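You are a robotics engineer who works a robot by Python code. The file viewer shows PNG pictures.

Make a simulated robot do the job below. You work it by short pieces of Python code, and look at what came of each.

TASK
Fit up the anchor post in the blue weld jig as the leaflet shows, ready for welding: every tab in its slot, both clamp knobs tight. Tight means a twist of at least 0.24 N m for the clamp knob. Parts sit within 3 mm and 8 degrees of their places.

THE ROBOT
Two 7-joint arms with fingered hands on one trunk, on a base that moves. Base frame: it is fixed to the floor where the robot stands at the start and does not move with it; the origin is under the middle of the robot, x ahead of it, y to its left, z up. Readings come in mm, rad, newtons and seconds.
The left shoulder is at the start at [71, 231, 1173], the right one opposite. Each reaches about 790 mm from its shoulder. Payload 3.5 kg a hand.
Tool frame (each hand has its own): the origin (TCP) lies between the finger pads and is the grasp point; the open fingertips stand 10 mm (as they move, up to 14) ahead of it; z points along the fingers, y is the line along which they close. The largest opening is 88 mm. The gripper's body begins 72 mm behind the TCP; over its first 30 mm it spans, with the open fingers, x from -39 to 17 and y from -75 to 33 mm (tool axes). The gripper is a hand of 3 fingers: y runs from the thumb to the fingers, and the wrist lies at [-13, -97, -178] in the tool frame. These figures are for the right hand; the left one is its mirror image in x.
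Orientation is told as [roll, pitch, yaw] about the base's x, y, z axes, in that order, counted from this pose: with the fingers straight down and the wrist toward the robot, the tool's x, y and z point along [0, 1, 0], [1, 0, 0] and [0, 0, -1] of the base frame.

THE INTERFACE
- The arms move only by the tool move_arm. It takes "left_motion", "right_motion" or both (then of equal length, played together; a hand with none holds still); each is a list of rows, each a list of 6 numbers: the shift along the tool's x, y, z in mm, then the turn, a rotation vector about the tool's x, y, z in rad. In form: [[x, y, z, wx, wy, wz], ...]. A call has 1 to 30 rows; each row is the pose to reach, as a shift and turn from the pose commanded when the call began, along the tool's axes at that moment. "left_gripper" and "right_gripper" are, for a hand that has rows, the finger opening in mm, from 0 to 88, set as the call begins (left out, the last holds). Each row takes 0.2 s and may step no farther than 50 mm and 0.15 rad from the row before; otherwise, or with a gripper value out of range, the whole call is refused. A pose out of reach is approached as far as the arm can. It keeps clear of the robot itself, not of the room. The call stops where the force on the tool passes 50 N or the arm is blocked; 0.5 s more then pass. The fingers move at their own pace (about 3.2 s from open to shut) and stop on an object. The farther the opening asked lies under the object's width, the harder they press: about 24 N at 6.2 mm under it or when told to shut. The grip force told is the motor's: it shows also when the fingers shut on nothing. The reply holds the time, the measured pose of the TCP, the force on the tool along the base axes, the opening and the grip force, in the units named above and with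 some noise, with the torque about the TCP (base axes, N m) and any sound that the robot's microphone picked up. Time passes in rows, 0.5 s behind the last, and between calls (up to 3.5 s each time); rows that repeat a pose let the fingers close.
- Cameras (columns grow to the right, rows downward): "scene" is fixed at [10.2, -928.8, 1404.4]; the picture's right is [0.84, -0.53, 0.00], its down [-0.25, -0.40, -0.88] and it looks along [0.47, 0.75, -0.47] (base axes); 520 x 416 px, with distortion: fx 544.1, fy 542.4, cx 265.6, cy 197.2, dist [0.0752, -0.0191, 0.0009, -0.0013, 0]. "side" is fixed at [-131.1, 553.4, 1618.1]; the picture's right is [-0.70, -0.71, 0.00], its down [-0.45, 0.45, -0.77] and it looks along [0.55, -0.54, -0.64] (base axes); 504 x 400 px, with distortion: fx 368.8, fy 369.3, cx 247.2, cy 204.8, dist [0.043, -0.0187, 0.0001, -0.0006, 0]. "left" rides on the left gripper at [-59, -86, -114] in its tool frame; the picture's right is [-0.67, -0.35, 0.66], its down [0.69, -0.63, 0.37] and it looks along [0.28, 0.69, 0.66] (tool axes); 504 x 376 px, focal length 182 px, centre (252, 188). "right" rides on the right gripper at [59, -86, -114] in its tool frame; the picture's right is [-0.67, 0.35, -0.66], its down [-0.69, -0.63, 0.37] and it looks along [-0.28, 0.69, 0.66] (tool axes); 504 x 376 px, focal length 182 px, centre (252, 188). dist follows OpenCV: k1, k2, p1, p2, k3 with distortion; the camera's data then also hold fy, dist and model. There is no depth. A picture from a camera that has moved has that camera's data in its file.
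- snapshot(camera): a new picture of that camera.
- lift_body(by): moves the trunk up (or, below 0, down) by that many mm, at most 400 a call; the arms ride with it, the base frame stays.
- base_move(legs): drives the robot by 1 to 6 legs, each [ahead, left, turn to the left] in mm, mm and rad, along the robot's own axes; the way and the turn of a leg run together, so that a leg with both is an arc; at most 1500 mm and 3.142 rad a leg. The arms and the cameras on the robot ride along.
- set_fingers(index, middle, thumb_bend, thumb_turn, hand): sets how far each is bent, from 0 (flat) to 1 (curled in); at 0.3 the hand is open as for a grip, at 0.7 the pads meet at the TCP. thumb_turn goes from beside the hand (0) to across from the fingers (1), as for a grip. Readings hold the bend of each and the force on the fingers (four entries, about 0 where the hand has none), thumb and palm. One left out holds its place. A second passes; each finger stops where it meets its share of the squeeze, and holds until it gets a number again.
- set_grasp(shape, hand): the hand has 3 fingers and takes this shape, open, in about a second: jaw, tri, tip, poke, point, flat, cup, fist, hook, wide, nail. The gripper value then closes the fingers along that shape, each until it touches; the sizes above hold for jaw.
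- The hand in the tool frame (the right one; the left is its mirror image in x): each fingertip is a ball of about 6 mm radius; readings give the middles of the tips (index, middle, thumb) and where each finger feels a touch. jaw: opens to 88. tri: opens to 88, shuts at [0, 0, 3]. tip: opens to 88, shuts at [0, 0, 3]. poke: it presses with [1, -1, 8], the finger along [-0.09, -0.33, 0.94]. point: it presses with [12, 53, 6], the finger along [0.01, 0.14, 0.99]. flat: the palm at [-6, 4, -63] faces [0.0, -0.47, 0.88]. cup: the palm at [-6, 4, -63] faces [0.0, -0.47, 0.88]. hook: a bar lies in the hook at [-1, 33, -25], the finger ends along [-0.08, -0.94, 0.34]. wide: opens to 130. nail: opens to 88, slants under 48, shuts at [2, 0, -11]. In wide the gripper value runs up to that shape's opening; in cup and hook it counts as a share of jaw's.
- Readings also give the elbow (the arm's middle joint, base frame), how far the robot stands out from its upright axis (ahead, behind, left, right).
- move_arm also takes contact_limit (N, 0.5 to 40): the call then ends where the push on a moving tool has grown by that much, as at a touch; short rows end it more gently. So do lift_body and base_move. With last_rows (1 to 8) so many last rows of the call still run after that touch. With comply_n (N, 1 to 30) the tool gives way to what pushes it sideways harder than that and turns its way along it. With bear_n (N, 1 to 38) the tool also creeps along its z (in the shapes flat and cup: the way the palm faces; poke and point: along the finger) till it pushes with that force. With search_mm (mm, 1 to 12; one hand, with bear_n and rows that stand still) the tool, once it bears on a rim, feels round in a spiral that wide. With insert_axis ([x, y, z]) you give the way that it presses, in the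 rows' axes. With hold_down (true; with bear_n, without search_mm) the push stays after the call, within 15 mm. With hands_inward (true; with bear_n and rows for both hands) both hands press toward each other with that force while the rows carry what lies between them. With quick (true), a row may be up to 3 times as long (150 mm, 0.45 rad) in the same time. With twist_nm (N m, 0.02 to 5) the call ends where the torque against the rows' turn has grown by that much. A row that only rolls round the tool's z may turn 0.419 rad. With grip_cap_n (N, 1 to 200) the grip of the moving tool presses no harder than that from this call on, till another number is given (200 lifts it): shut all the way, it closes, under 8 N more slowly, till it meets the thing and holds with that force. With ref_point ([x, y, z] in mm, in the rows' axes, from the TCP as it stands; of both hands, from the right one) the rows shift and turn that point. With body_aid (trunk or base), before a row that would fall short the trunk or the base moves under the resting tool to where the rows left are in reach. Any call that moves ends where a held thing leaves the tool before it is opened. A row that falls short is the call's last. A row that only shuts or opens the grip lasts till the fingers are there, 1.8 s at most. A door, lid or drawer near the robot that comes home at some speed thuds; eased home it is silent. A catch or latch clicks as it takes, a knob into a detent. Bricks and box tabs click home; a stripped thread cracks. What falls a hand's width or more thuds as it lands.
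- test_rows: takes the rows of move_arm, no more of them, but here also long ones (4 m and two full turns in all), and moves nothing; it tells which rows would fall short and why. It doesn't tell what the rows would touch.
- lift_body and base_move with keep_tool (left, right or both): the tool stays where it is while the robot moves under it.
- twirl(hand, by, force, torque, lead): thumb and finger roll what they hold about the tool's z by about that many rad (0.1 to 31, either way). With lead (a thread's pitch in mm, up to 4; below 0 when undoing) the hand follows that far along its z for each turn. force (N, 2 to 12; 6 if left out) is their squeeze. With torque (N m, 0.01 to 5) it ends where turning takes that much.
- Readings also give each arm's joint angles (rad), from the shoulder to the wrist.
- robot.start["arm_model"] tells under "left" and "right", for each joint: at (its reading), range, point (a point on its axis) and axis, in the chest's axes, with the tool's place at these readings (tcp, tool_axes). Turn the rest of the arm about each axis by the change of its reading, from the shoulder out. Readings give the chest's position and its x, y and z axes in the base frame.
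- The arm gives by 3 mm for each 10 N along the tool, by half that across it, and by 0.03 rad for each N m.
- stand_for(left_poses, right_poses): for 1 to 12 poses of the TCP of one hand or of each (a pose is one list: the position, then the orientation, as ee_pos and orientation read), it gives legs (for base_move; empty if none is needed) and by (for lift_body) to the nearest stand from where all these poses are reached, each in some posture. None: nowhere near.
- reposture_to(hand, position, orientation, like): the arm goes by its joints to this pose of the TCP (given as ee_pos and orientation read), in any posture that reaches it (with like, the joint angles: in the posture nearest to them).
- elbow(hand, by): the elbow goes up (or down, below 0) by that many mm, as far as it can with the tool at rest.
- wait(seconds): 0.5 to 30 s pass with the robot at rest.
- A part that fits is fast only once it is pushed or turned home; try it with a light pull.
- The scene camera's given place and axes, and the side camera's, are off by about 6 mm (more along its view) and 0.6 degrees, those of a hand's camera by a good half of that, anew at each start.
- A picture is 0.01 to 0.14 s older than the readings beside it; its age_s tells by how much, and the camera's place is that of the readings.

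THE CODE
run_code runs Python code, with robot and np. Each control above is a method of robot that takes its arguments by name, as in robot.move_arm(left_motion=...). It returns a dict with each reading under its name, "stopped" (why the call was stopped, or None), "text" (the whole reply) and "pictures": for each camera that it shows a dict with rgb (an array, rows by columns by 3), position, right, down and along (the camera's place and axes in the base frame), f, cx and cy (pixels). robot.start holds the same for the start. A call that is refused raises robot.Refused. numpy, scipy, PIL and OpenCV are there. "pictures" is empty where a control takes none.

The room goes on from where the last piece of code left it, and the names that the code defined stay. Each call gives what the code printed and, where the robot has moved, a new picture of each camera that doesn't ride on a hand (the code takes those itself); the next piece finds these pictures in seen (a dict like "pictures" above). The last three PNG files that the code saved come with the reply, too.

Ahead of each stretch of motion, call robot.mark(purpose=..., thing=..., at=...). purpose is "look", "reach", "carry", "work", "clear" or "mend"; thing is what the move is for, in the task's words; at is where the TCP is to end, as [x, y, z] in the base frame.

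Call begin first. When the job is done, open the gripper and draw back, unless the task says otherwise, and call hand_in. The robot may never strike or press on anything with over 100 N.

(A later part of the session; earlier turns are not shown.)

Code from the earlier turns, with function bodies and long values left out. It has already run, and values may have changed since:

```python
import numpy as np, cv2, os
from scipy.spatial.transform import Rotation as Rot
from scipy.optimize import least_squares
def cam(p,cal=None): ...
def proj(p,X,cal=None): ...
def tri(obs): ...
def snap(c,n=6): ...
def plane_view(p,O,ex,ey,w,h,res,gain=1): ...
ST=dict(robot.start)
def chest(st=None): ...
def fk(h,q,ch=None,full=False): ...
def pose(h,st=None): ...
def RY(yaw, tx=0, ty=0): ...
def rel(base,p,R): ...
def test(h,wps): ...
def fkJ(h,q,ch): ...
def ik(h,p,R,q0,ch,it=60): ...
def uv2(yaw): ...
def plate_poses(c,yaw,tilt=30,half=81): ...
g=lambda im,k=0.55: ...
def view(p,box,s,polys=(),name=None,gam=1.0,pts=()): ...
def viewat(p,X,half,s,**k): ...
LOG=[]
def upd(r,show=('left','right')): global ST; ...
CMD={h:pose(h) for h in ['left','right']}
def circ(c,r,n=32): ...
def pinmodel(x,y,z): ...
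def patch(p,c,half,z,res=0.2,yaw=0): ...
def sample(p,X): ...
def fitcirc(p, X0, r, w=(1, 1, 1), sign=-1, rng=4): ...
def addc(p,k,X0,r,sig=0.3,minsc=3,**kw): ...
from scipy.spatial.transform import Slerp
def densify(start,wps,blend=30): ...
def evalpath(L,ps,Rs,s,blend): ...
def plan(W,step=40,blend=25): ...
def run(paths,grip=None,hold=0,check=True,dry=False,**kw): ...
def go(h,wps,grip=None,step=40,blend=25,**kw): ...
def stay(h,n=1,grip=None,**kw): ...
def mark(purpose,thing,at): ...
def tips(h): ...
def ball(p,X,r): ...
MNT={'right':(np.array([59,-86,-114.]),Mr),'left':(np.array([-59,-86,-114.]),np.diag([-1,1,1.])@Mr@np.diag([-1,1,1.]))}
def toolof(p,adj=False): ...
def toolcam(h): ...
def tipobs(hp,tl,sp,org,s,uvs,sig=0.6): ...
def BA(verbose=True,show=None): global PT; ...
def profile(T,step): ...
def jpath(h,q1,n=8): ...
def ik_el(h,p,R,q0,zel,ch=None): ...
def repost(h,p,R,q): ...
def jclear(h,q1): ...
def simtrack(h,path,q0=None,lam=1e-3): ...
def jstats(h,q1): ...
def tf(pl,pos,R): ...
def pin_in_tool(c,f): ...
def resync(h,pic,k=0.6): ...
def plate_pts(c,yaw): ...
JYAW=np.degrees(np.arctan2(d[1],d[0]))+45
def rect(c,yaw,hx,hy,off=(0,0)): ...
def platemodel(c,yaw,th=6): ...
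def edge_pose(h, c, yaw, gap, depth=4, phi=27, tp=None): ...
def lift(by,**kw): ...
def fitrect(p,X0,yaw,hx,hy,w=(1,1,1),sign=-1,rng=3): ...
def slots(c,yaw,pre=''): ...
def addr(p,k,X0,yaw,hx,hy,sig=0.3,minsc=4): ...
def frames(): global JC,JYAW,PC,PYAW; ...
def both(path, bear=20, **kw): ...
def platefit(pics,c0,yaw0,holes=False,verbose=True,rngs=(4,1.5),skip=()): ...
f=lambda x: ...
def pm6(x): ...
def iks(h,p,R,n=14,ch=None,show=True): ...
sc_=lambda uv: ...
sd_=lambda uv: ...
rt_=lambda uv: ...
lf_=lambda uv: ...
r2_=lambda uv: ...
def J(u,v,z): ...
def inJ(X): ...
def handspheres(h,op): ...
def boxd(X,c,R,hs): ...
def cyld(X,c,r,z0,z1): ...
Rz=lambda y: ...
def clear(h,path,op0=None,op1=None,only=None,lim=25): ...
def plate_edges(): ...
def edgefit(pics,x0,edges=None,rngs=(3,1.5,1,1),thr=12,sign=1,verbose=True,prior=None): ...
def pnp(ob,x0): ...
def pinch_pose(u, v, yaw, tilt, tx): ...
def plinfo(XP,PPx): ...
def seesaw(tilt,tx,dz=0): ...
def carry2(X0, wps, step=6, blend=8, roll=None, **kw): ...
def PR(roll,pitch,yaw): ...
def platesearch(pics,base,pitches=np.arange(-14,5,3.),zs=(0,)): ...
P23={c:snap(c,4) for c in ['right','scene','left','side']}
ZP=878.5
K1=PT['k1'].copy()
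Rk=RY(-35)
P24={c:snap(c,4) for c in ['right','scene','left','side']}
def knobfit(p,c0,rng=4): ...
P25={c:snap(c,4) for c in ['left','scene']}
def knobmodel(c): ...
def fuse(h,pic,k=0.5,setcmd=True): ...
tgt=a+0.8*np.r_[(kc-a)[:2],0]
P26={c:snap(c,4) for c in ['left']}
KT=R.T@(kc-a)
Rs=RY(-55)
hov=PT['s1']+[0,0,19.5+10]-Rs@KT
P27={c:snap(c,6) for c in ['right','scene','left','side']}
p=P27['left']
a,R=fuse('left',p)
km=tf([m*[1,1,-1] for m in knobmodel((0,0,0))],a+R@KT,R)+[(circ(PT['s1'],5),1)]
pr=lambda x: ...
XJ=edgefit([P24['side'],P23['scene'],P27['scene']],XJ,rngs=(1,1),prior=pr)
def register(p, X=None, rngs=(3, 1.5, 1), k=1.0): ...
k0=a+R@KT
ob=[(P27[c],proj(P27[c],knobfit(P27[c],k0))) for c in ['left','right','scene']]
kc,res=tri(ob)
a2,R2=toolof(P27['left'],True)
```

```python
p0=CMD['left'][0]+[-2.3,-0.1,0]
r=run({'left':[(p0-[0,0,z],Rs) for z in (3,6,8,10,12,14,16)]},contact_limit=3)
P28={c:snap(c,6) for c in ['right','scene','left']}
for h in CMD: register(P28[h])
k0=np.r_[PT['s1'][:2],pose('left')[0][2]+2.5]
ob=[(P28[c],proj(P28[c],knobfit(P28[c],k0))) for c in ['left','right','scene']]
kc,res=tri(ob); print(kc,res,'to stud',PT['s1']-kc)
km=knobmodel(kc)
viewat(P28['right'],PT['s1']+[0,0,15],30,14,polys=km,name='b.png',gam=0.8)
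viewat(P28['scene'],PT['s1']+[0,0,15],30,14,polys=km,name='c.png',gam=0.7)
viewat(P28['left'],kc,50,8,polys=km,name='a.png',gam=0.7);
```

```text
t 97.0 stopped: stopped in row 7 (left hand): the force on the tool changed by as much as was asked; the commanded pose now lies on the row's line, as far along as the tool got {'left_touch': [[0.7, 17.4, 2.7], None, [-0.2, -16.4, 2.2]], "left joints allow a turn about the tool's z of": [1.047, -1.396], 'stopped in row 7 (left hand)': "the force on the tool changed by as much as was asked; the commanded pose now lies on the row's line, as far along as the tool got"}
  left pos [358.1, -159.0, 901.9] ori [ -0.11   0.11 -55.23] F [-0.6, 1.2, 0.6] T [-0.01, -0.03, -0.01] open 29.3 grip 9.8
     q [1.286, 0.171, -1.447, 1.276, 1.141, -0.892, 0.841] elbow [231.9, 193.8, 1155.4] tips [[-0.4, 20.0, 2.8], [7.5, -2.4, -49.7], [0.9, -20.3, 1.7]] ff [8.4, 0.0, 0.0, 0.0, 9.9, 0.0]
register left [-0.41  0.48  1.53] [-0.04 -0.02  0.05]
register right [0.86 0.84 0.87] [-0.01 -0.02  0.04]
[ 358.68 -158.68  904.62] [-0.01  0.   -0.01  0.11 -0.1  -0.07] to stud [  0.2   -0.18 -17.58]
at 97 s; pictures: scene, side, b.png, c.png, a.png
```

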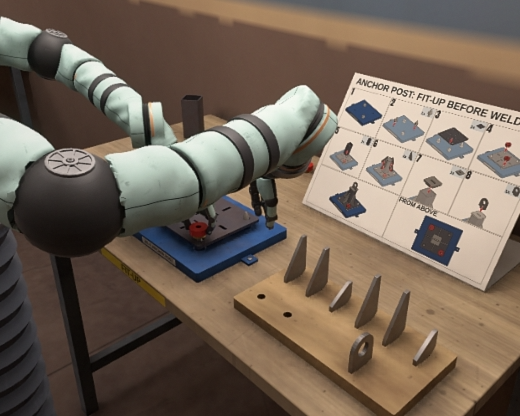

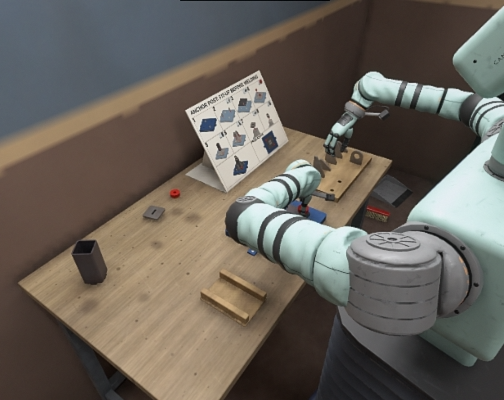

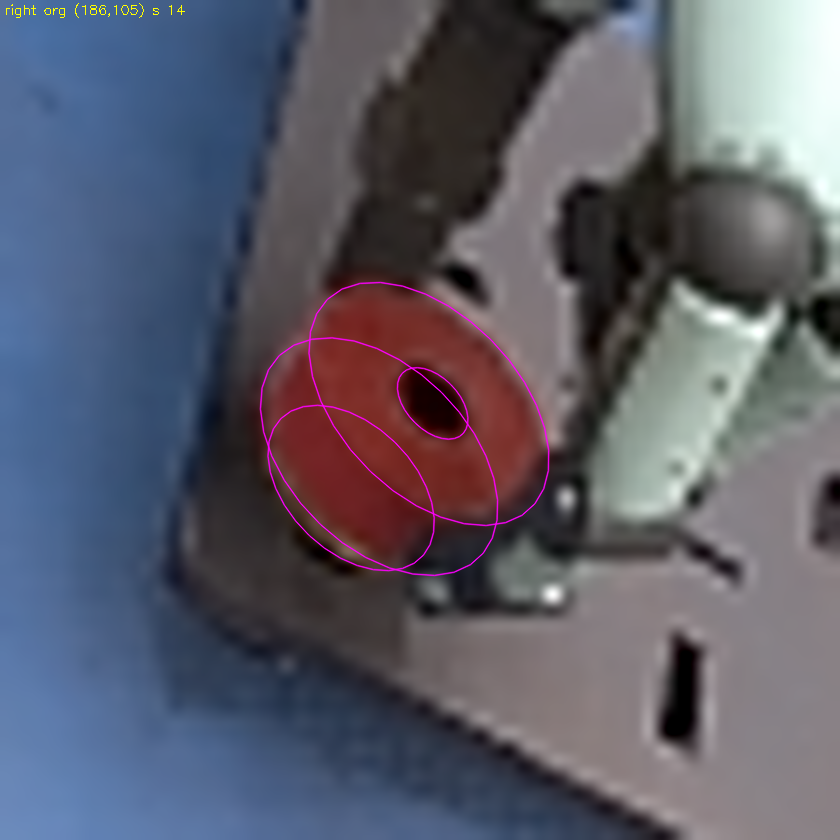

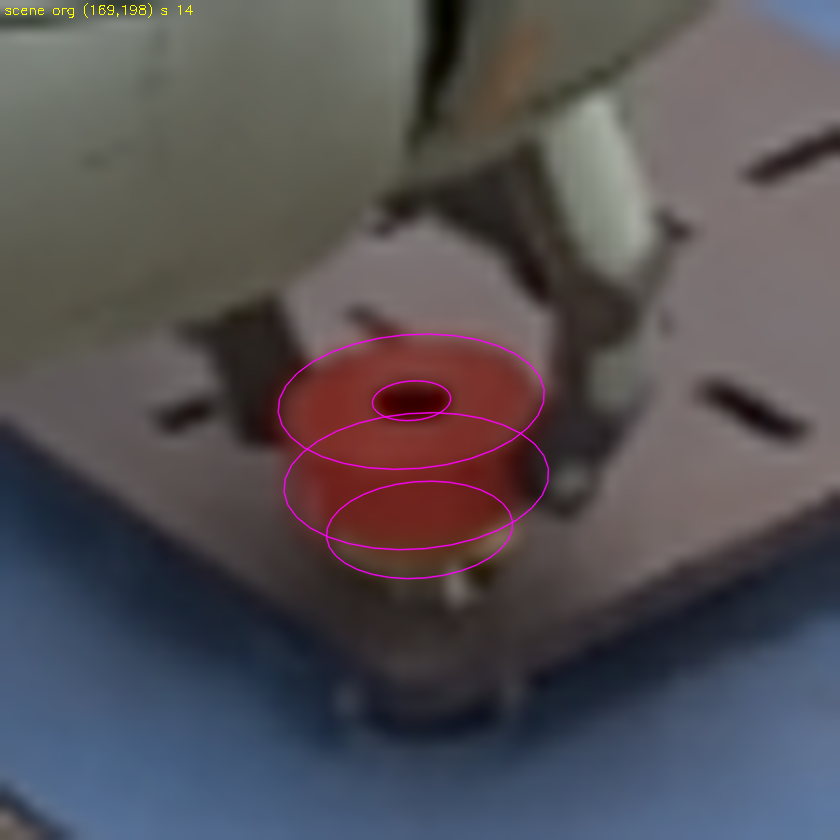

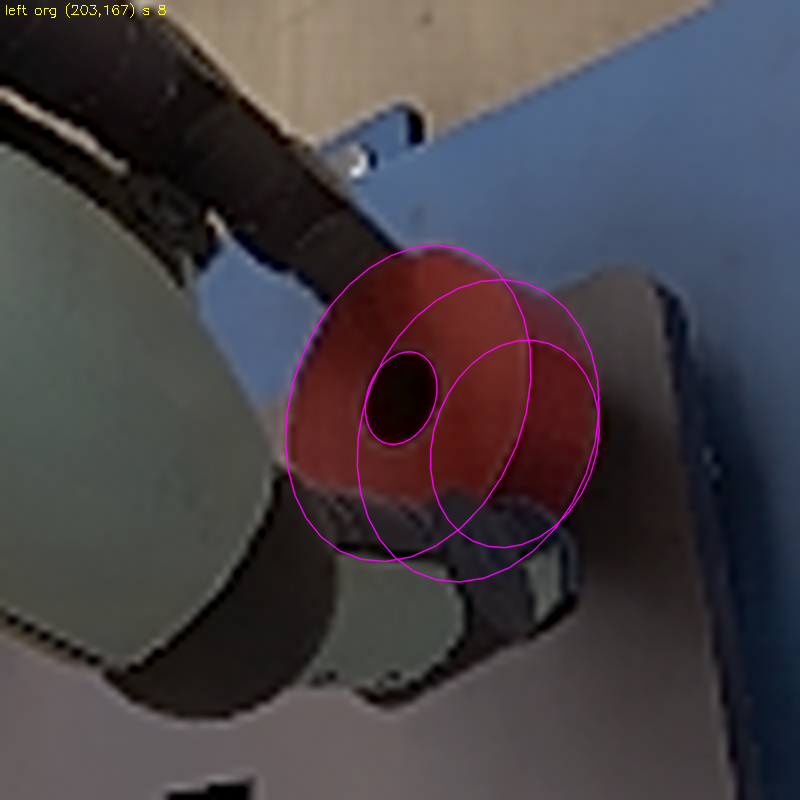

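```python
mark('work','first clamp knob',np.r_[PT['s1'][:2],895])
r=upd(robot.move_arm(left_motion=[[0,0,0,0,0,a] for a in (0.0,0.1,0.3,0.5,0.7,0.8)],bear_n=3,twist_nm=0.15),['left'])
r=upd(robot.twirl(hand='left',by=6.3,force=8,torque=0.2,lead=1.5),['left'])
CMD['left']=pose('left')
def knobcheck(stud,z,cams=('left','right','scene')):
    PPx={c:snap(c,6) for c in cams}
    for h in CMD:
        if h in cams: register(PPx[h])
    k0=np.r_[PT[stud][:2],z]
    kc,res=tri([(PPx[c],proj(PPx[c],knobfit(PPx[c],k0))) for c in cams]); print('knob top',kc,res,'to stud',PT[stud]-kc)
    for c,n in zip(cams,'abc'): viewat(PPx[c],kc,50 if c=='left' else 28,8 if c=='left' else 14,polys=knobmodel(kc)[:2],name=n+'.png',gam=0.7)
    if 'left' in cams:
        a,R=toolof(PPx['left'],True); print('in tool',R.T@(kc-a))
    return kc,PPx
kc,P29=knobcheck('s1',902.5)
```

```text
t 98.7 stopped: None {'left_touch': [[1.2, 17.1, 3.5], None, [-0.3, -15.8, 2.1]], "left joints allow a turn about the tool's z of": [0.175, -0.524]}
  left pos [358.2, -158.4, 900.9] ori [   0.     -0.17 -100.84] F [2.0, -0.1, 2.5] T [0.03, -0.03, 0.1] open 28.9 grip 10.0
     q [1.25, 0.044, -1.232, 0.853, 1.995, -1.096, -0.651] elbow [221.6, 164.4, 1147.2] tips [[1.1, 20.0, 3.3], [7.5, -2.4, -49.7], [0.1, -20.5, 2.0]] ff [8.8, 0.0, 0.1, 0.1, 9.5, 0.0]
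t 123.0 stopped: None {'fingers rolled': 6.266, 'strokes': 12}
  left pos [357.8, -158.9, 898.1] ori [  -0.11   -0.11 -100.73] F [-0.2, -0.3, -0.2] T [0.01, 0.0, -0.03] open 37.4 grip 0.0
     q [1.246, 0.04, -1.232, 0.846, 1.99, -1.094, -0.653] elbow [218.6, 160.4, 1142.0] tips [[0.5, 24.3, 3.0], [7.1, -2.0, -43.1], [1.6, -25.4, 2.4]] ff [0.0, 0.0, 0.0, 0.0, 0.1, 0.0]
register left [1.1  0.65 0.5 ] [-0.   -0.02  0.06]
register right [0.5  0.26 1.43] [-0.04 -0.01  0.06]
knob top [ 359.81 -159.3   901.85] [-0.56  0.51 -1.38 -1.06  0.47  0.4 ] to stud [ -0.94   0.44 -14.8 ]
in tool [ 1.78 -0.28 -2.56]
at 123 s; pictures: scene, side, a.png, b.png, c.png
```

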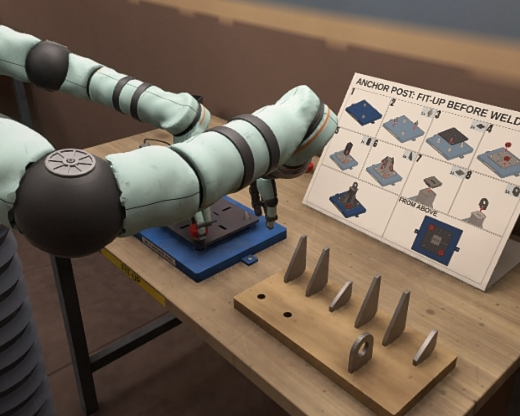

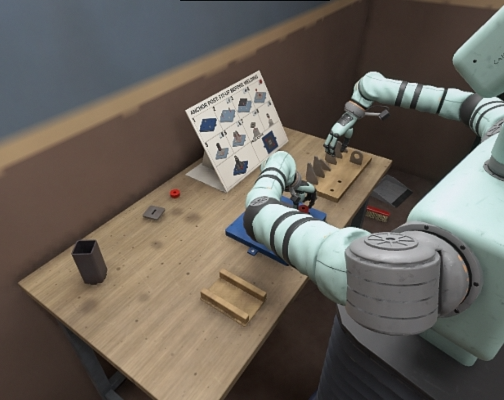

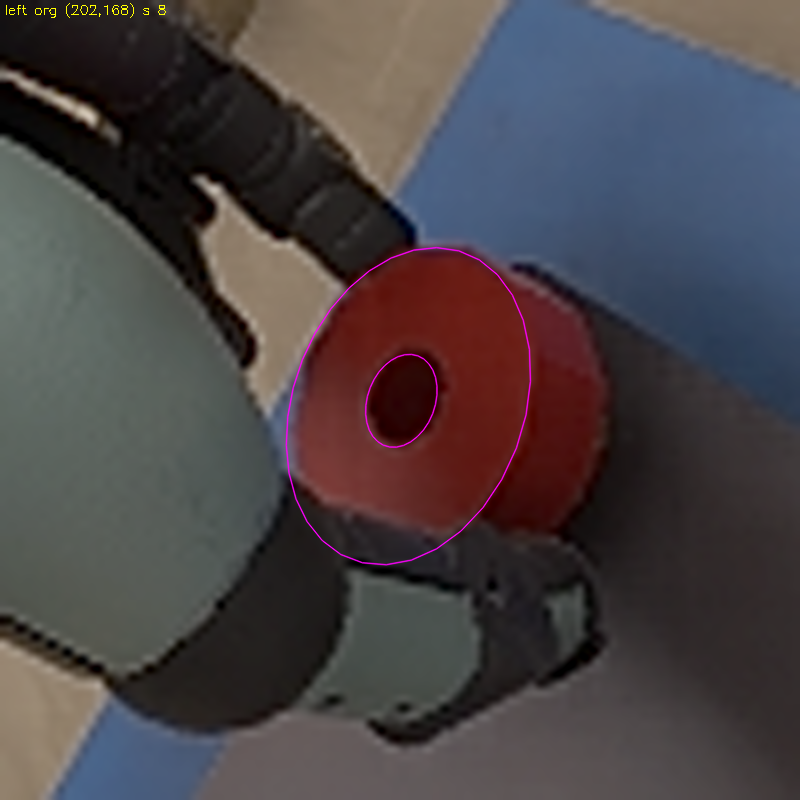

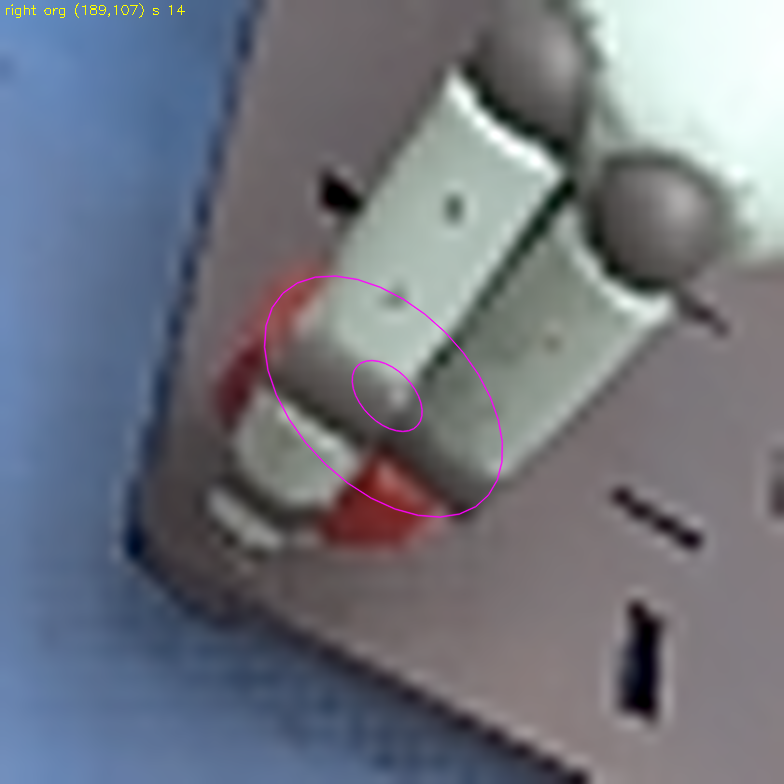

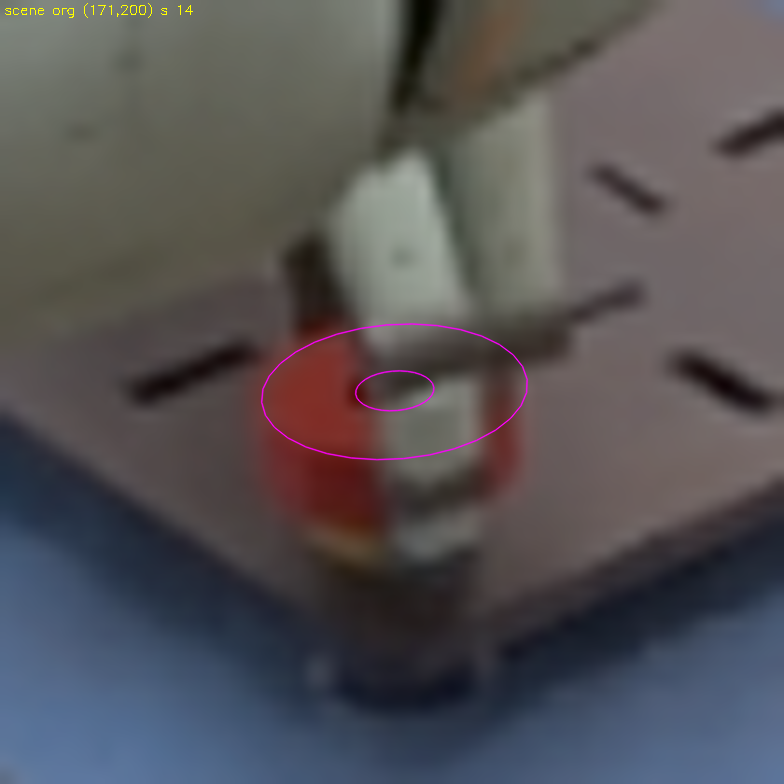

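```python
def knobz(p,stud,z):
    uv=proj(p,knobfit(p,np.r_[PT[stud][:2],z]))
    s=least_squares(lambda z:proj(p,np.r_[PT[stud][:2],z])-uv,[z]); return s.x[0],s.fun
print(knobz(P28['left'],'s1',904.6),knobz(P29['left'],'s1',902))
a,R=toolof(P29['left'],True); print(a,R.T@(PT['s1']-a))
print(LOG[-1]['text'][-400:])
```

```text
(np.float64(904.3316711492364), array([ 0.05, -0.12])) (np.float64(902.1720987674161), array([ 0.06, -0.16]))
[ 358.01 -159.24  899.29] [ 0.77 -0.54 12.25]
right_joint angles: [0.695, 1.222, -0.593, 1.491, 2.325, -1.48, -0.663]
right_elbow: [85.8, -498.5, 1191.7]
trunk travel left (down, up): [-328.0, 126.0]
robot x, y, heading: [-90.3, 4.0, -0.002]
stands out: [538.0, 231.0, 307.0, 568.0]
chest position: [-103.3, -2.2, 1252.7]
chest axes: [[0.9989, 0.0002, -0.0466], [-0.0001, 1.0, 0.0019], [0.0466, -0.0019, 0.9989]]
fingers rolled: 6.266
strokes: 12
at 123 s; pictures: none, as the robot has not moved
```

```python
CMD['left']=(np.array([358.0,-159.2,898.9]),pose('left')[1])
go('left',[(np.r_[PT['s1'][:2],899.0],RY(-40))],grip=42,step=42)
r=upd(robot.twirl(hand='left',by=20,force=8,torque=0.35,lead=1.75),['left'])
CMD['left']=pose('left')
kc,P30=knobcheck('s1',898.5); print(knobz(P30['left'],'s1',898.5))
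```

```text
t 125.7 stopped: None {"left joints allow a turn about the tool's z of": [0.524, -1.047]}
  left pos [358.8, -158.0, 901.2] ori [  0.06   0.   -40.22] F [0.0, 0.3, -0.4] T [0.01, 0.02, -0.01] open 41.2 grip 0.0
     q [1.285, 0.138, -1.464, 1.309, 0.986, -1.065, 1.285] elbow [229.2, 187.5, 1152.3] tips [[-0.1, 26.9, 3.3], [7.5, -3.2, -39.7], [0.0, -26.3, 2.7]] ff [0.0, 0.0, 0.0, 0.0, 0.0, 0.0]
   err left [-0.08  0.86  2.2 ] [ 0.76 -0.64 -3.87]
t 187.2 stopped: None {'left_mean force': [0.46, -0.29, 0.07], 'right_mean force': [-0.11, 0.2, -0.17], 'fingers rolled': 17.942, 'strokes': 30}
  left pos [357.9, -158.9, 896.9] ori [  0.06  -0.11 -40.22] F [0.3, -0.7, 0.2] T [-0.01, 0.01, 0.03] open 33.4 grip 0.1
     q [1.279, 0.136, -1.466, 1.302, 0.983, -1.058, 1.279] elbow [227.9, 184.8, 1154.7] tips [[-8.7, 22.8, 3.7], [7.4, -2.2, -41.9], [9.3, -22.4, 2.7]] ff [0.0, 0.0, 0.0, 0.1, 0.0, 0.0]
register left [0.11 0.38 1.09] [0.01 0.01 0.  ]
register right [ 1.51  2.24 -0.22] [-0.01 -0.02  0.02]
knob top [ 359.04 -158.44  896.79] [-0.05  0.02 -0.18  0.05  0.04 -0.09] to stud [-0.16 -0.43 -9.75]
in tool [0.23 0.38 0.41]
(np.float64(896.8555574124538), array([ 0.18, -0.45]))
at 187 s; pictures: scene, side, a.png, b.png, c.png
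```

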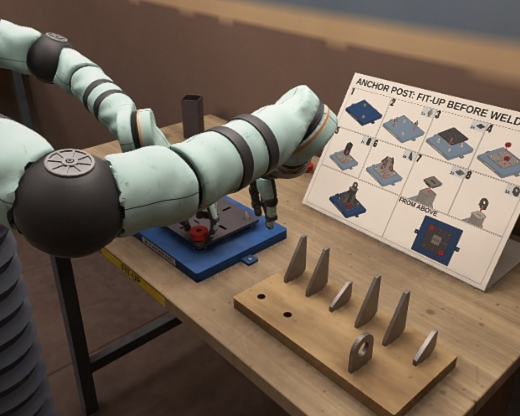

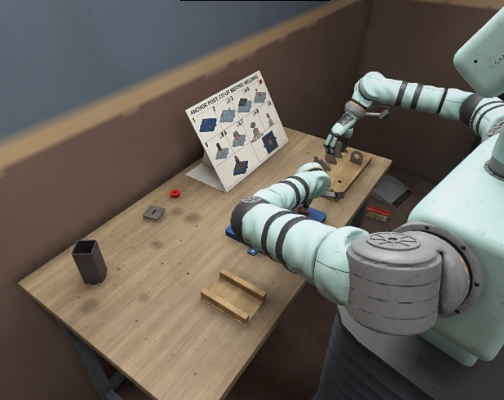

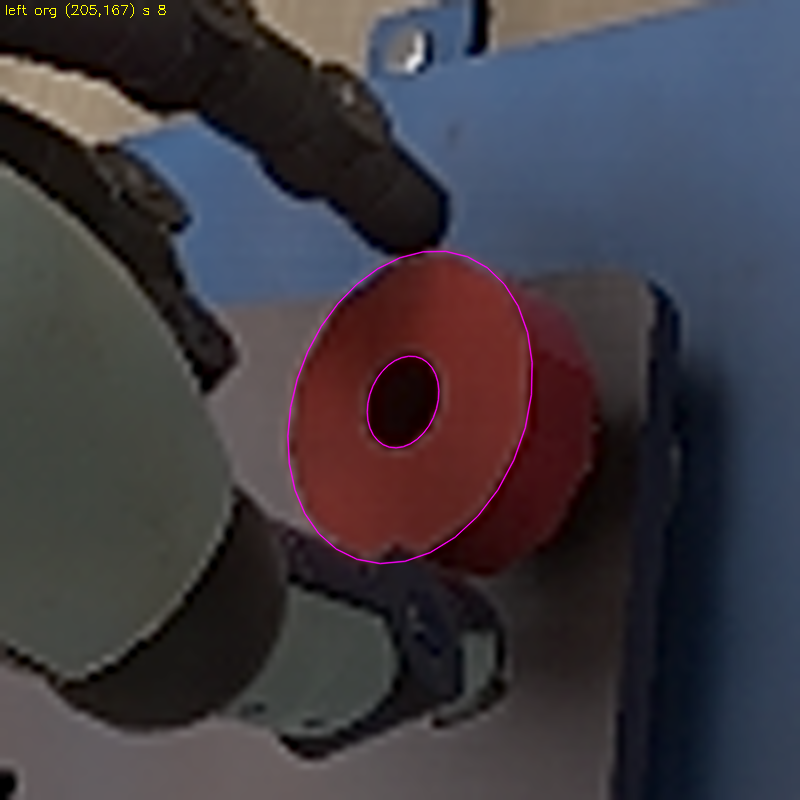

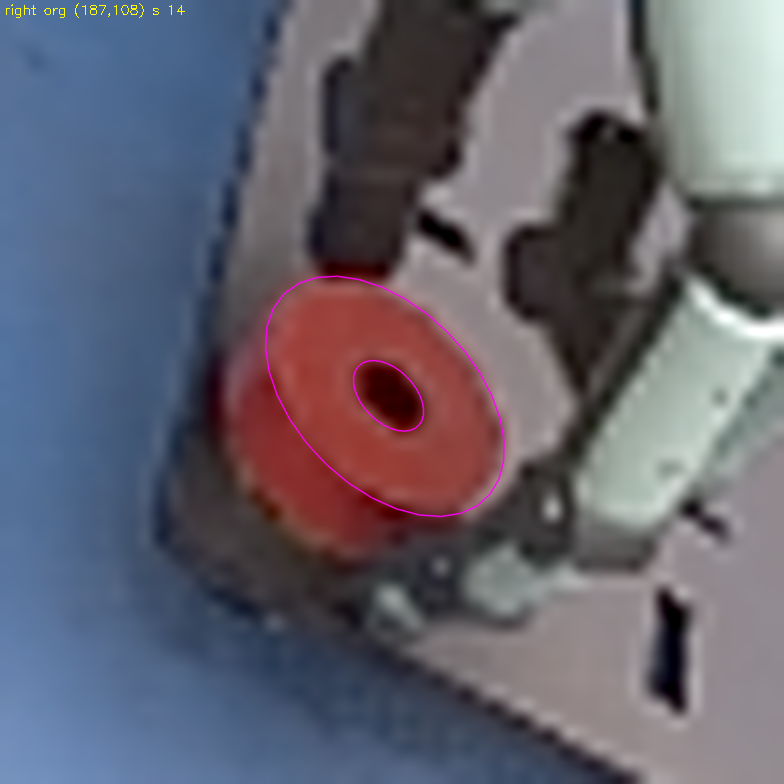

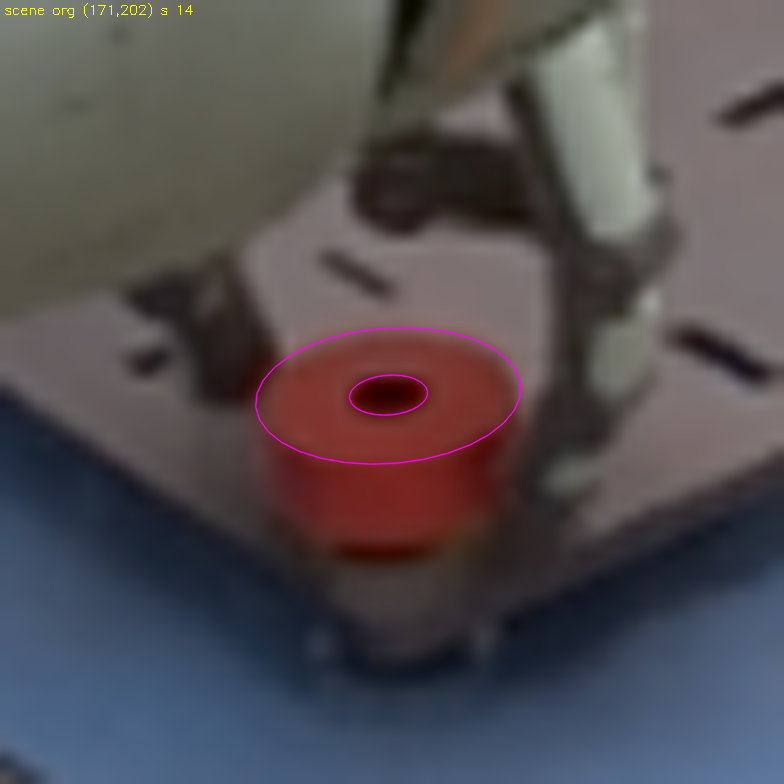

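```python
a,R=toolof(P30['left'],True); CMD['left']=(a,R)
go('left',[(np.r_[kc[:2],893.6],RY(-25))],grip=42,step=30)
stay('left',3,grip=0,grip_cap_n=30)
r=upd(robot.move_arm(left_motion=[[0,0,0.012*i,0,0,0.05*i] for i in range(1,26)],twist_nm=0.32),['left'])
CMD['left']=pose('left')
```

```text
t 188.9 stopped: None {"left joints allow a turn about the tool's z of": [0.698, -0.873]}
  left pos [359.3, -158.8, 892.8] ori [  0.17   0.06 -25.15] F [-0.2, 0.2, -0.5] T [0.0, -0.02, -0.01] open 40.6 grip 0.0
     q [1.258, 0.068, -1.447, 1.272, 0.934, -1.279, 1.618] elbow [220.1, 168.5, 1142.8] tips [[0.4, 27.4, 4.0], [6.5, -2.9, -40.7], [0.1, -27.0, 2.7]] ff [0.1, 0.1, 0.0, 0.1, 0.0, 0.0]
   err left [ 0.26 -0.36 -0.8 ] [ 3.14 -0.37 -2.67]
t 190.5 stopped: None {'left_mean force': [0.39, 0.29, 0.16], 'left_touch': [[-0.2, 15.8, 3.3], None, [-0.1, -16.6, 2.4]], 'right_mean force': [-0.03, 0.04, -0.1], "left joints allow a turn about the tool's z of": [0.698, -0.873]}
  left pos [359.3, -159.0, 892.4] ori [  0.17   0.06 -25.15] F [0.6, 0.5, -0.1] T [-0.01, 0.01, 0.04] open 22.4 grip 23.6
     q [1.257, 0.068, -1.447, 1.272, 0.934, -1.279, 1.618] elbow [220.9, 169.7, 1144.2] tips [[0.2, 19.4, 2.9], [6.4, -3.1, -47.3], [-1.3, -20.1, 1.6]] ff [24.5, 0.0, 0.1, 0.1, 23.8, 0.1]
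   err left [ 0.26 -0.56 -1.2 ] [ 3.14 -0.37 -2.67]
t 194.2 stopped: stopped in row 10 (left hand): the torque grew by the amount asked; the commanded pose is now the measured one {'left_touch': [[0.9, 15.7, 3.0], None, [-1.3, -16.4, 2.2]], "left joints allow a turn about the tool's z of": [0.349, -1.222], 'stopped in row 10 (left hand)': 'the torque grew by the amount asked; the commanded pose is now the measured one'}
  left pos [356.1, -162.1, 893.1] ori [ -0.29   0.06 -49.5 ] F [-5.1, -2.3, -0.3] T [0.0, 0.01, 0.34] open 22.5 grip 24.1
     q [1.302, 0.15, -1.501, 1.272, 1.061, -0.901, 1.04] elbow [232.8, 191.6, 1161.7] tips [[0.5, 18.1, 2.9], [7.0, -2.1, -49.6], [-1.6, -19.8, 1.9]] ff [22.3, 0.1, 0.0, 0.1, 28.0, 0.0]
at 194 s; pictures: scene, side
```

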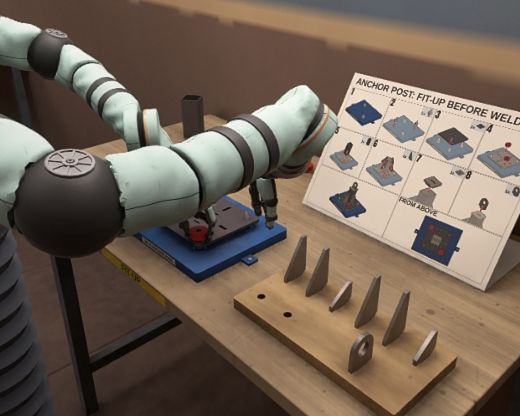

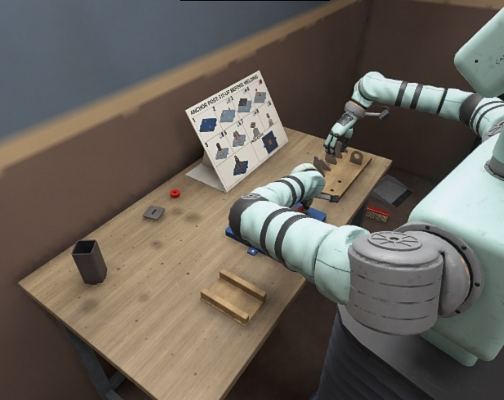

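```python
p0,R0_=CMD['left']
mark('clear','first clamp knob',[420,-20,990])
run({'left':[(np.r_[kc[:2],893.4]*f+p0*(1-f),RY(-48)) for f in (0.3,0.7,1,1)]},{'left':46})
go('left',[(np.r_[kc[:2],945],RY(-45)),((430,10,990),RY(-15))])
def chest_at(bx,by,hd,lift):
    R=Rz(hd)@Rot.from_euler('y',0.139-0.00092*lift).as_matrix()
    return R,np.array([bx,by,0])+Rz(hd)@[13.4-0.27*lift,0,1150+1.03*lift]
gy=10.6; gex,gey=uv2(gy)
def gpick(k,typ,tilt=22):
    p=np.r_[(PT[k]+(4-16.5)*gex)[:2],860+42]
    return p,(RY(gy+90,0,-tilt) if typ=='A' else RY(gy-90,0,tilt))
def gplace(d,typ,tilt=22):
    ex,_=uv2(JYAW+d); return J(0,0,ZP+42)-41.8*ex,(RY(JYAW+90+d,0,-tilt) if typ=='A' else RY(JYAW-90+d,0,tilt))
KP2={'left':[('k2',(747,40,856),RY(-10)),('s2a',(449,-29,900),RY(-15)),('s2b',(449,-29,900),RY(-70)),('tube',(616,392,935),RY(47)),('tube',(616,392,935),RY(-43)),('tubeJ',J(0,0,975),RY(10)),('tubeJ',J(0,0,975),RY(-80)),('cap',(716,143,852),RY(21)),('capJ',J(0,0,1000),RY(10))],
 'right':[('g1A',*gpick('g1','A')),('g2A',*gpick('g2','A')),('g3B',*gpick('g3','B')),('g4B',*gpick('g4','B')),('nearA',*gplace(0,'A')),('leftA',*gplace(-90,'A')),('rightB',*gplace(90,'B')),('farB',*gplace(180,'B')),('eyeA',(425,-520,905),RY(100)),('eyeB',(425,-520,905),RY(-80)),('eyeJ',J(0,0,1040),RY(10))]}
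for st in [(12,-130,0,-30),(15,-130,10.8,-30),(25,-190,10.8,-60)]:
    ch=chest_at(*st); print('==',st)
    for h in KP2:
        for n,p,R in KP2[h]:
            best=None
            for q0 in [[0.9,0.8,-1,1.6,1.3,-1.1,0.8],[0.5,0.2,0.3,1.8,0.3,-1.5,1.5],[0.8,0.9,-1,1.6,-1.3,1.1,0]]:
                s=ik(h,p,R,q0,ch)
                if best is None or (s[1]<0.01 and (best[1]>0.01 or best[2]<0.1 and s[2]>best[2])): best=s
            print(' ',h,n,best[0],'err %.3f margin %.2f'%best[1:3],best[3].round())
```

```text
t 195.5 stopped: None {"left joints allow a turn about the tool's z of": [0.349, -1.222]}
  left pos [361.5, -155.8, 892.8] ori [  0.4   -0.34 -48.76] F [0.0, 0.1, 0.2] T [0.0, 0.03, -0.02] open 45.8 grip 0.0
     q [1.299, 0.162, -1.499, 1.285, 1.042, -0.913, 1.059] elbow [231.6, 189.7, 1156.9] tips [[0.3, 29.6, 3.0], [6.9, -3.9, -42.0], [-0.1, -30.2, 1.8]] ff [0.1, 0.0, 0.0, 0.0, 0.1, 0.1]
   err left [ 2.46  2.64 -0.6 ] [  0.16  -9.22 -13.22]
t 197.8 stopped: None {"left joints allow a turn about the tool's z of": [2.094, -1.222]}
  left pos [432.8, 12.0, 991.7] ori [  0.11  -0.46 -15.36] F [-0.1, 0.7, 0.5] T [0.02, -0.01, 0.0] open 45.8 grip 0.1
     q [1.365, 0.618, -1.381, 1.667, 1.169, -1.337, 1.621] elbow [239.4, 314.7, 1218.4] tips [[0.3, 29.6, 3.0], [7.4, -2.8, -39.7], [-0.7, -30.3, 1.5]] ff [0.1, 0.1, 0.1, 0.0, 0.0, 0.0]
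   err left [2.8 2.  1.7] [-0.16 -8.24 -6.19]
== (12, -130, 0, -30)
  left k2 [ 1.38  0.51 -0.91  0.71  1.3  -1.07  0.59] err 0.000 margin 0.68 [ 381.  159. 1053.]
  left s2a [ 1.62  1.07 -1.54  2.32  1.21 -1.43  1.96] err 0.000 margin 0.19 [ 337.  283. 1158.]
  left s2b [ 1.24  1.14 -1.1   2.1   1.73 -1.04  0.27] err 0.000 margin 0.41 [ 301.  324. 1092.]
  left tube [ 1.35  1.4  -1.25  1.31  1.48 -1.35  1.58] err 0.000 margin 0.65 [ 257.  360. 1147.]
  left tube [ 1.23  1.05 -0.35  0.43  2.07 -1.77 -0.68] err 0.000 margin 0.23 [ 312.  313. 1097.]
  left tubeJ [ 2.39  0.69 -1.91  2.29  1.74 -1.44  2.7 ] err 0.000 margin 0.22 [ 327.  127. 1330.]
  left tubeJ [ 1.54  1.06 -1.17  2.17  1.9  -1.1   0.37] err 0.000 margin 0.34 [ 337.  284. 1147.]
  left cap [ 1.36  0.79 -1.17  1.04  1.23 -1.26  1.41] err 0.000 margin 0.74 [ 361.  235. 1070.]
  left capJ [ 2.44  0.73 -1.88  2.28  1.82 -1.44  2.63] err 0.000 margin 0.23 [ 314.  136. 1344.]
  right g1A [ 0.83  1.34 -0.71  2.08  2.05 -1.06 -0.84] err 0.000 margin 0.43 [ 221. -635. 1077.]
  right g2A [ 0.66  1.35 -0.51  1.98  2.19 -1.19 -0.98] err 0.000 margin 0.53 [ 196. -644. 1066.]
  right g3B [ 2.    1.37 -2.19  2.23 -2.71  1.63 -0.7 ] err 0.000 margin 0.15 [ 269. -585. 1237.]
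  right g4B [ 1.81  1.53 -2.    2.17 -2.77  1.6  -0.89] err 0.000 margin 0.10 [ 231. -619. 1211.]
  right nearA [ 1.46  0.82 -1.28  2.34  1.3  -1.09  0.37] err 0.000 margin 0.18 [ 366. -491. 1099.]
  right leftA [ 2.42  0.13 -1.9   1.84  1.89 -1.48  2.31] err 0.000 margin 0.52 [ 316. -221. 1290.]
  right rightB [ 1.42  0.91 -1.3   2.36  1.14 -1.46  2.26] err 0.000 margin 0.15 [ 353. -515. 1099.]
  right farB [ 1.44  0.52 -1.08  1.38  2.47 -1.59 -0.11] err 0.000 margin 0.39 [ 385. -409. 1065.]
  right eyeA [ 1.18  1.67 -1.29  1.64 -1.16  1.52  0.97] err 0.000 margin 0.48 [ 183. -649. 1170.]
  right eyeB [ 2.06  1.49 -2.22  2.21 -2.49  1.78 -1.18] err 0.000 margin 0.22 [ 236. -606. 1241.]
  right eyeJ [ 2.37  0.71 -1.67  2.15  1.82 -1.41  2.25] err 0.000 margin 0.37 [ 325. -387. 1332.]
== (15, -130, 10.8, -30)
  left k2 [ 1.61  0.05 -1.04  0.03  1.56 -0.88  0.14] err 0.125 margin 0.00 [ 346.  127. 1065.]
  left s2a [ 1.69  0.83 -1.54  2.15  1.23 -1.35  1.83] err 0.000 margin 0.37 [ 304.  280. 1154.]
  left s2b [ 1.37  0.87 -1.17  1.92  1.79 -1.08  0.17] err 0.000 margin 0.60 [ 278.  312. 1083.]
  left tube [ 1.5   1.06 -1.31  1.07  1.47 -1.35  1.49] err 0.000 margin 0.65 [ 254.  341. 1135.]
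  left tube [ 1.55  0.74 -0.08  0.03  1.57 -1.72 -0.88] err 0.093 margin 0.00 [ 286.  303. 1089.]
  left tubeJ [ 2.36  0.53 -1.81  2.14  1.72 -1.41  2.56] err 0.000 margin 0.38 [ 294.  138. 1316.]
  left tubeJ [ 1.61  0.79 -1.19  1.99  1.96 -1.14  0.25] err 0.000 margin 0.52 [ 308.  276. 1139.]
  left cap [ 1.47  0.36 -1.03  0.58  1.13 -1.17  1.12] err 0.000 margin 0.54 [ 340.  172. 1062.]
  left capJ [ 2.41  0.57 -1.78  2.13  1.8  -1.41  2.5 ] err 0.000 margin 0.38 [ 283.  144. 1331.]
  right g1A [ 0.28  1.63 -0.29  2.21  2.12 -0.85 -0.96] err 0.000 margin 0.30 [ 228. -635. 1125.]
  right g2A [-0.01  1.52  0.06  2.1   2.25 -1.06 -1.08] err 0.000 margin 0.42 [ 198. -644. 1097.]
  right g3B [ 0.98  1.76 -1.13  2.4   1.45 -1.91  3.  ] err 0.392 margin 0.00 [ 253. -620. 1176.]
  right g4B [ 1.36 -0.34  1.61  2.32 -0.4  -1.47  0.48] err 0.000 margin 0.06 [ 342. -171.  986.]
  right nearA [ 0.99  0.84 -0.84  2.5  -2.66  1.55  2.66] err 0.000 margin 0.01 [ 381. -473.  997.]
  right leftA [ 2.45  0.25 -2.01  2.01  1.92 -1.46  2.46] err 0.000 margin 0.51 [ 341. -194. 1310.]
  right rightB [ 1.29  1.12 -1.22  2.51  1.13 -1.57  2.4 ] err 0.046 margin 0.00 [ 390. -510. 1099.]
  right farB [ 1.31  0.81 -1.03  1.64  2.42 -1.47 -0.03] err 0.000 margin 0.44 [ 422. -429. 1065.]
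  right eyeA [ 0.31  2.02 -0.71  1.74 -0.81  1.35  0.79] err 0.000 margin 0.55 [ 207. -619. 1229.]
  right eyeB [ 1.61 -0.35  1.79  2.37 -0.89 -1.28  0.23] err 0.000 margin 0.05 [ 351. -146. 1044.]
  right eyeJ [ 2.42  0.89 -1.76  2.31  1.85 -1.46  2.39] err 0.000 margin 0.20 [ 359. -377. 1343.]
== (25, -190, 10.8, -60)
  left k2 [ 1.59  0.28 -0.78  0.33  1.36 -1.06  0.23] err 0.000 margin 0.29 [ 367.   81. 1055.]
  left s2a [ 1.69  1.09 -1.47  2.29  1.31 -1.32  1.7 ] err 0.000 margin 0.22 [ 275.  276. 1140.]
  left s2b [ 1.37  1.09 -1.09  2.02  1.96 -1.12  0.06] err 0.000 margin 0.49 [ 255.  296. 1075.]
  left tube [ 1.52  1.14 -1.23  0.98  1.52 -1.35  1.29] err 0.000 margin 0.65 [ 255.  297. 1111.]
  left tube [ 1.6   0.86 -0.04  0.03  1.56 -1.85 -0.88] err 0.167 margin 0.00 [ 287.  267. 1073.]
  left tubeJ [ 2.4   0.79 -1.78  2.32  1.75 -1.45  2.49] err 0.000 margin 0.19 [ 285.  149. 1298.]
  left tubeJ [ 1.62  1.02 -1.11  2.11  2.13 -1.19  0.17] err 0.000 margin 0.40 [ 287.  267. 1126.]
  left cap [ 1.49  0.61 -1.1   0.84  1.27 -1.23  1.15] err 0.000 margin 0.77 [ 341.  181. 1047.]
  left capJ [ 2.45  0.83 -1.75  2.3   1.84 -1.46  2.43] err 0.000 margin 0.21 [ 271.  155. 1309.]
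  right g1A [ 0.69  1.63 -0.56  2.36  1.93 -0.85 -0.59] err 0.000 margin 0.15 [ 281. -679. 1105.]
  right g2A [ 0.31  1.75 -0.24  2.27  2.2  -0.8  -0.94] err 0.000 margin 0.24 [ 245. -690. 1130.]
  right g3B [ 2.2   1.57 -2.31  2.49 -2.75  1.9  -0.68] err 0.000 margin 0.02 [ 324. -624. 1218.]
  right g4B [ 1.59  1.82 -1.66  2.46 -2.86  1.93 -0.97] err 0.000 margin 0.00 [ 270. -671. 1175.]
  right nearA [ 1.28  0.67 -0.96  2.42 -2.7   1.64  2.84] err 0.000 margin 0.09 [ 439. -455. 1002.]
  right leftA [ 2.54  0.16 -1.92  1.81  2.12 -1.53  2.35] err 0.000 margin 0.43 [ 332. -225. 1283.]
  right rightB [ 1.74  0.95 -1.47  2.48  1.26 -1.59  2.69] err 0.000 margin 0.03 [ 444. -486. 1142.]
  right farB [ 1.44  0.68 -1.03  1.6   2.38 -1.46  0.1 ] err 0.000 margin 0.48 [ 452. -439. 1045.]
  right eyeA [-0.37  1.58  0.5   1.93  2.72 -1.63 -0.9 ] err 0.000 margin 0.14 [ 184. -710. 1098.]
  right eyeB [ 2.35  1.77 -2.41  2.49  1.95 -2.    3.  ] err 0.329 margin 0.00 [ 273. -660. 1205.]
  right eyeJ [ 2.55  0.72 -1.71  2.13  2.02 -1.48  2.37] err 0.000 margin 0.38 [ 359. -382. 1332.]
at 198 s; pictures: scene, side
```

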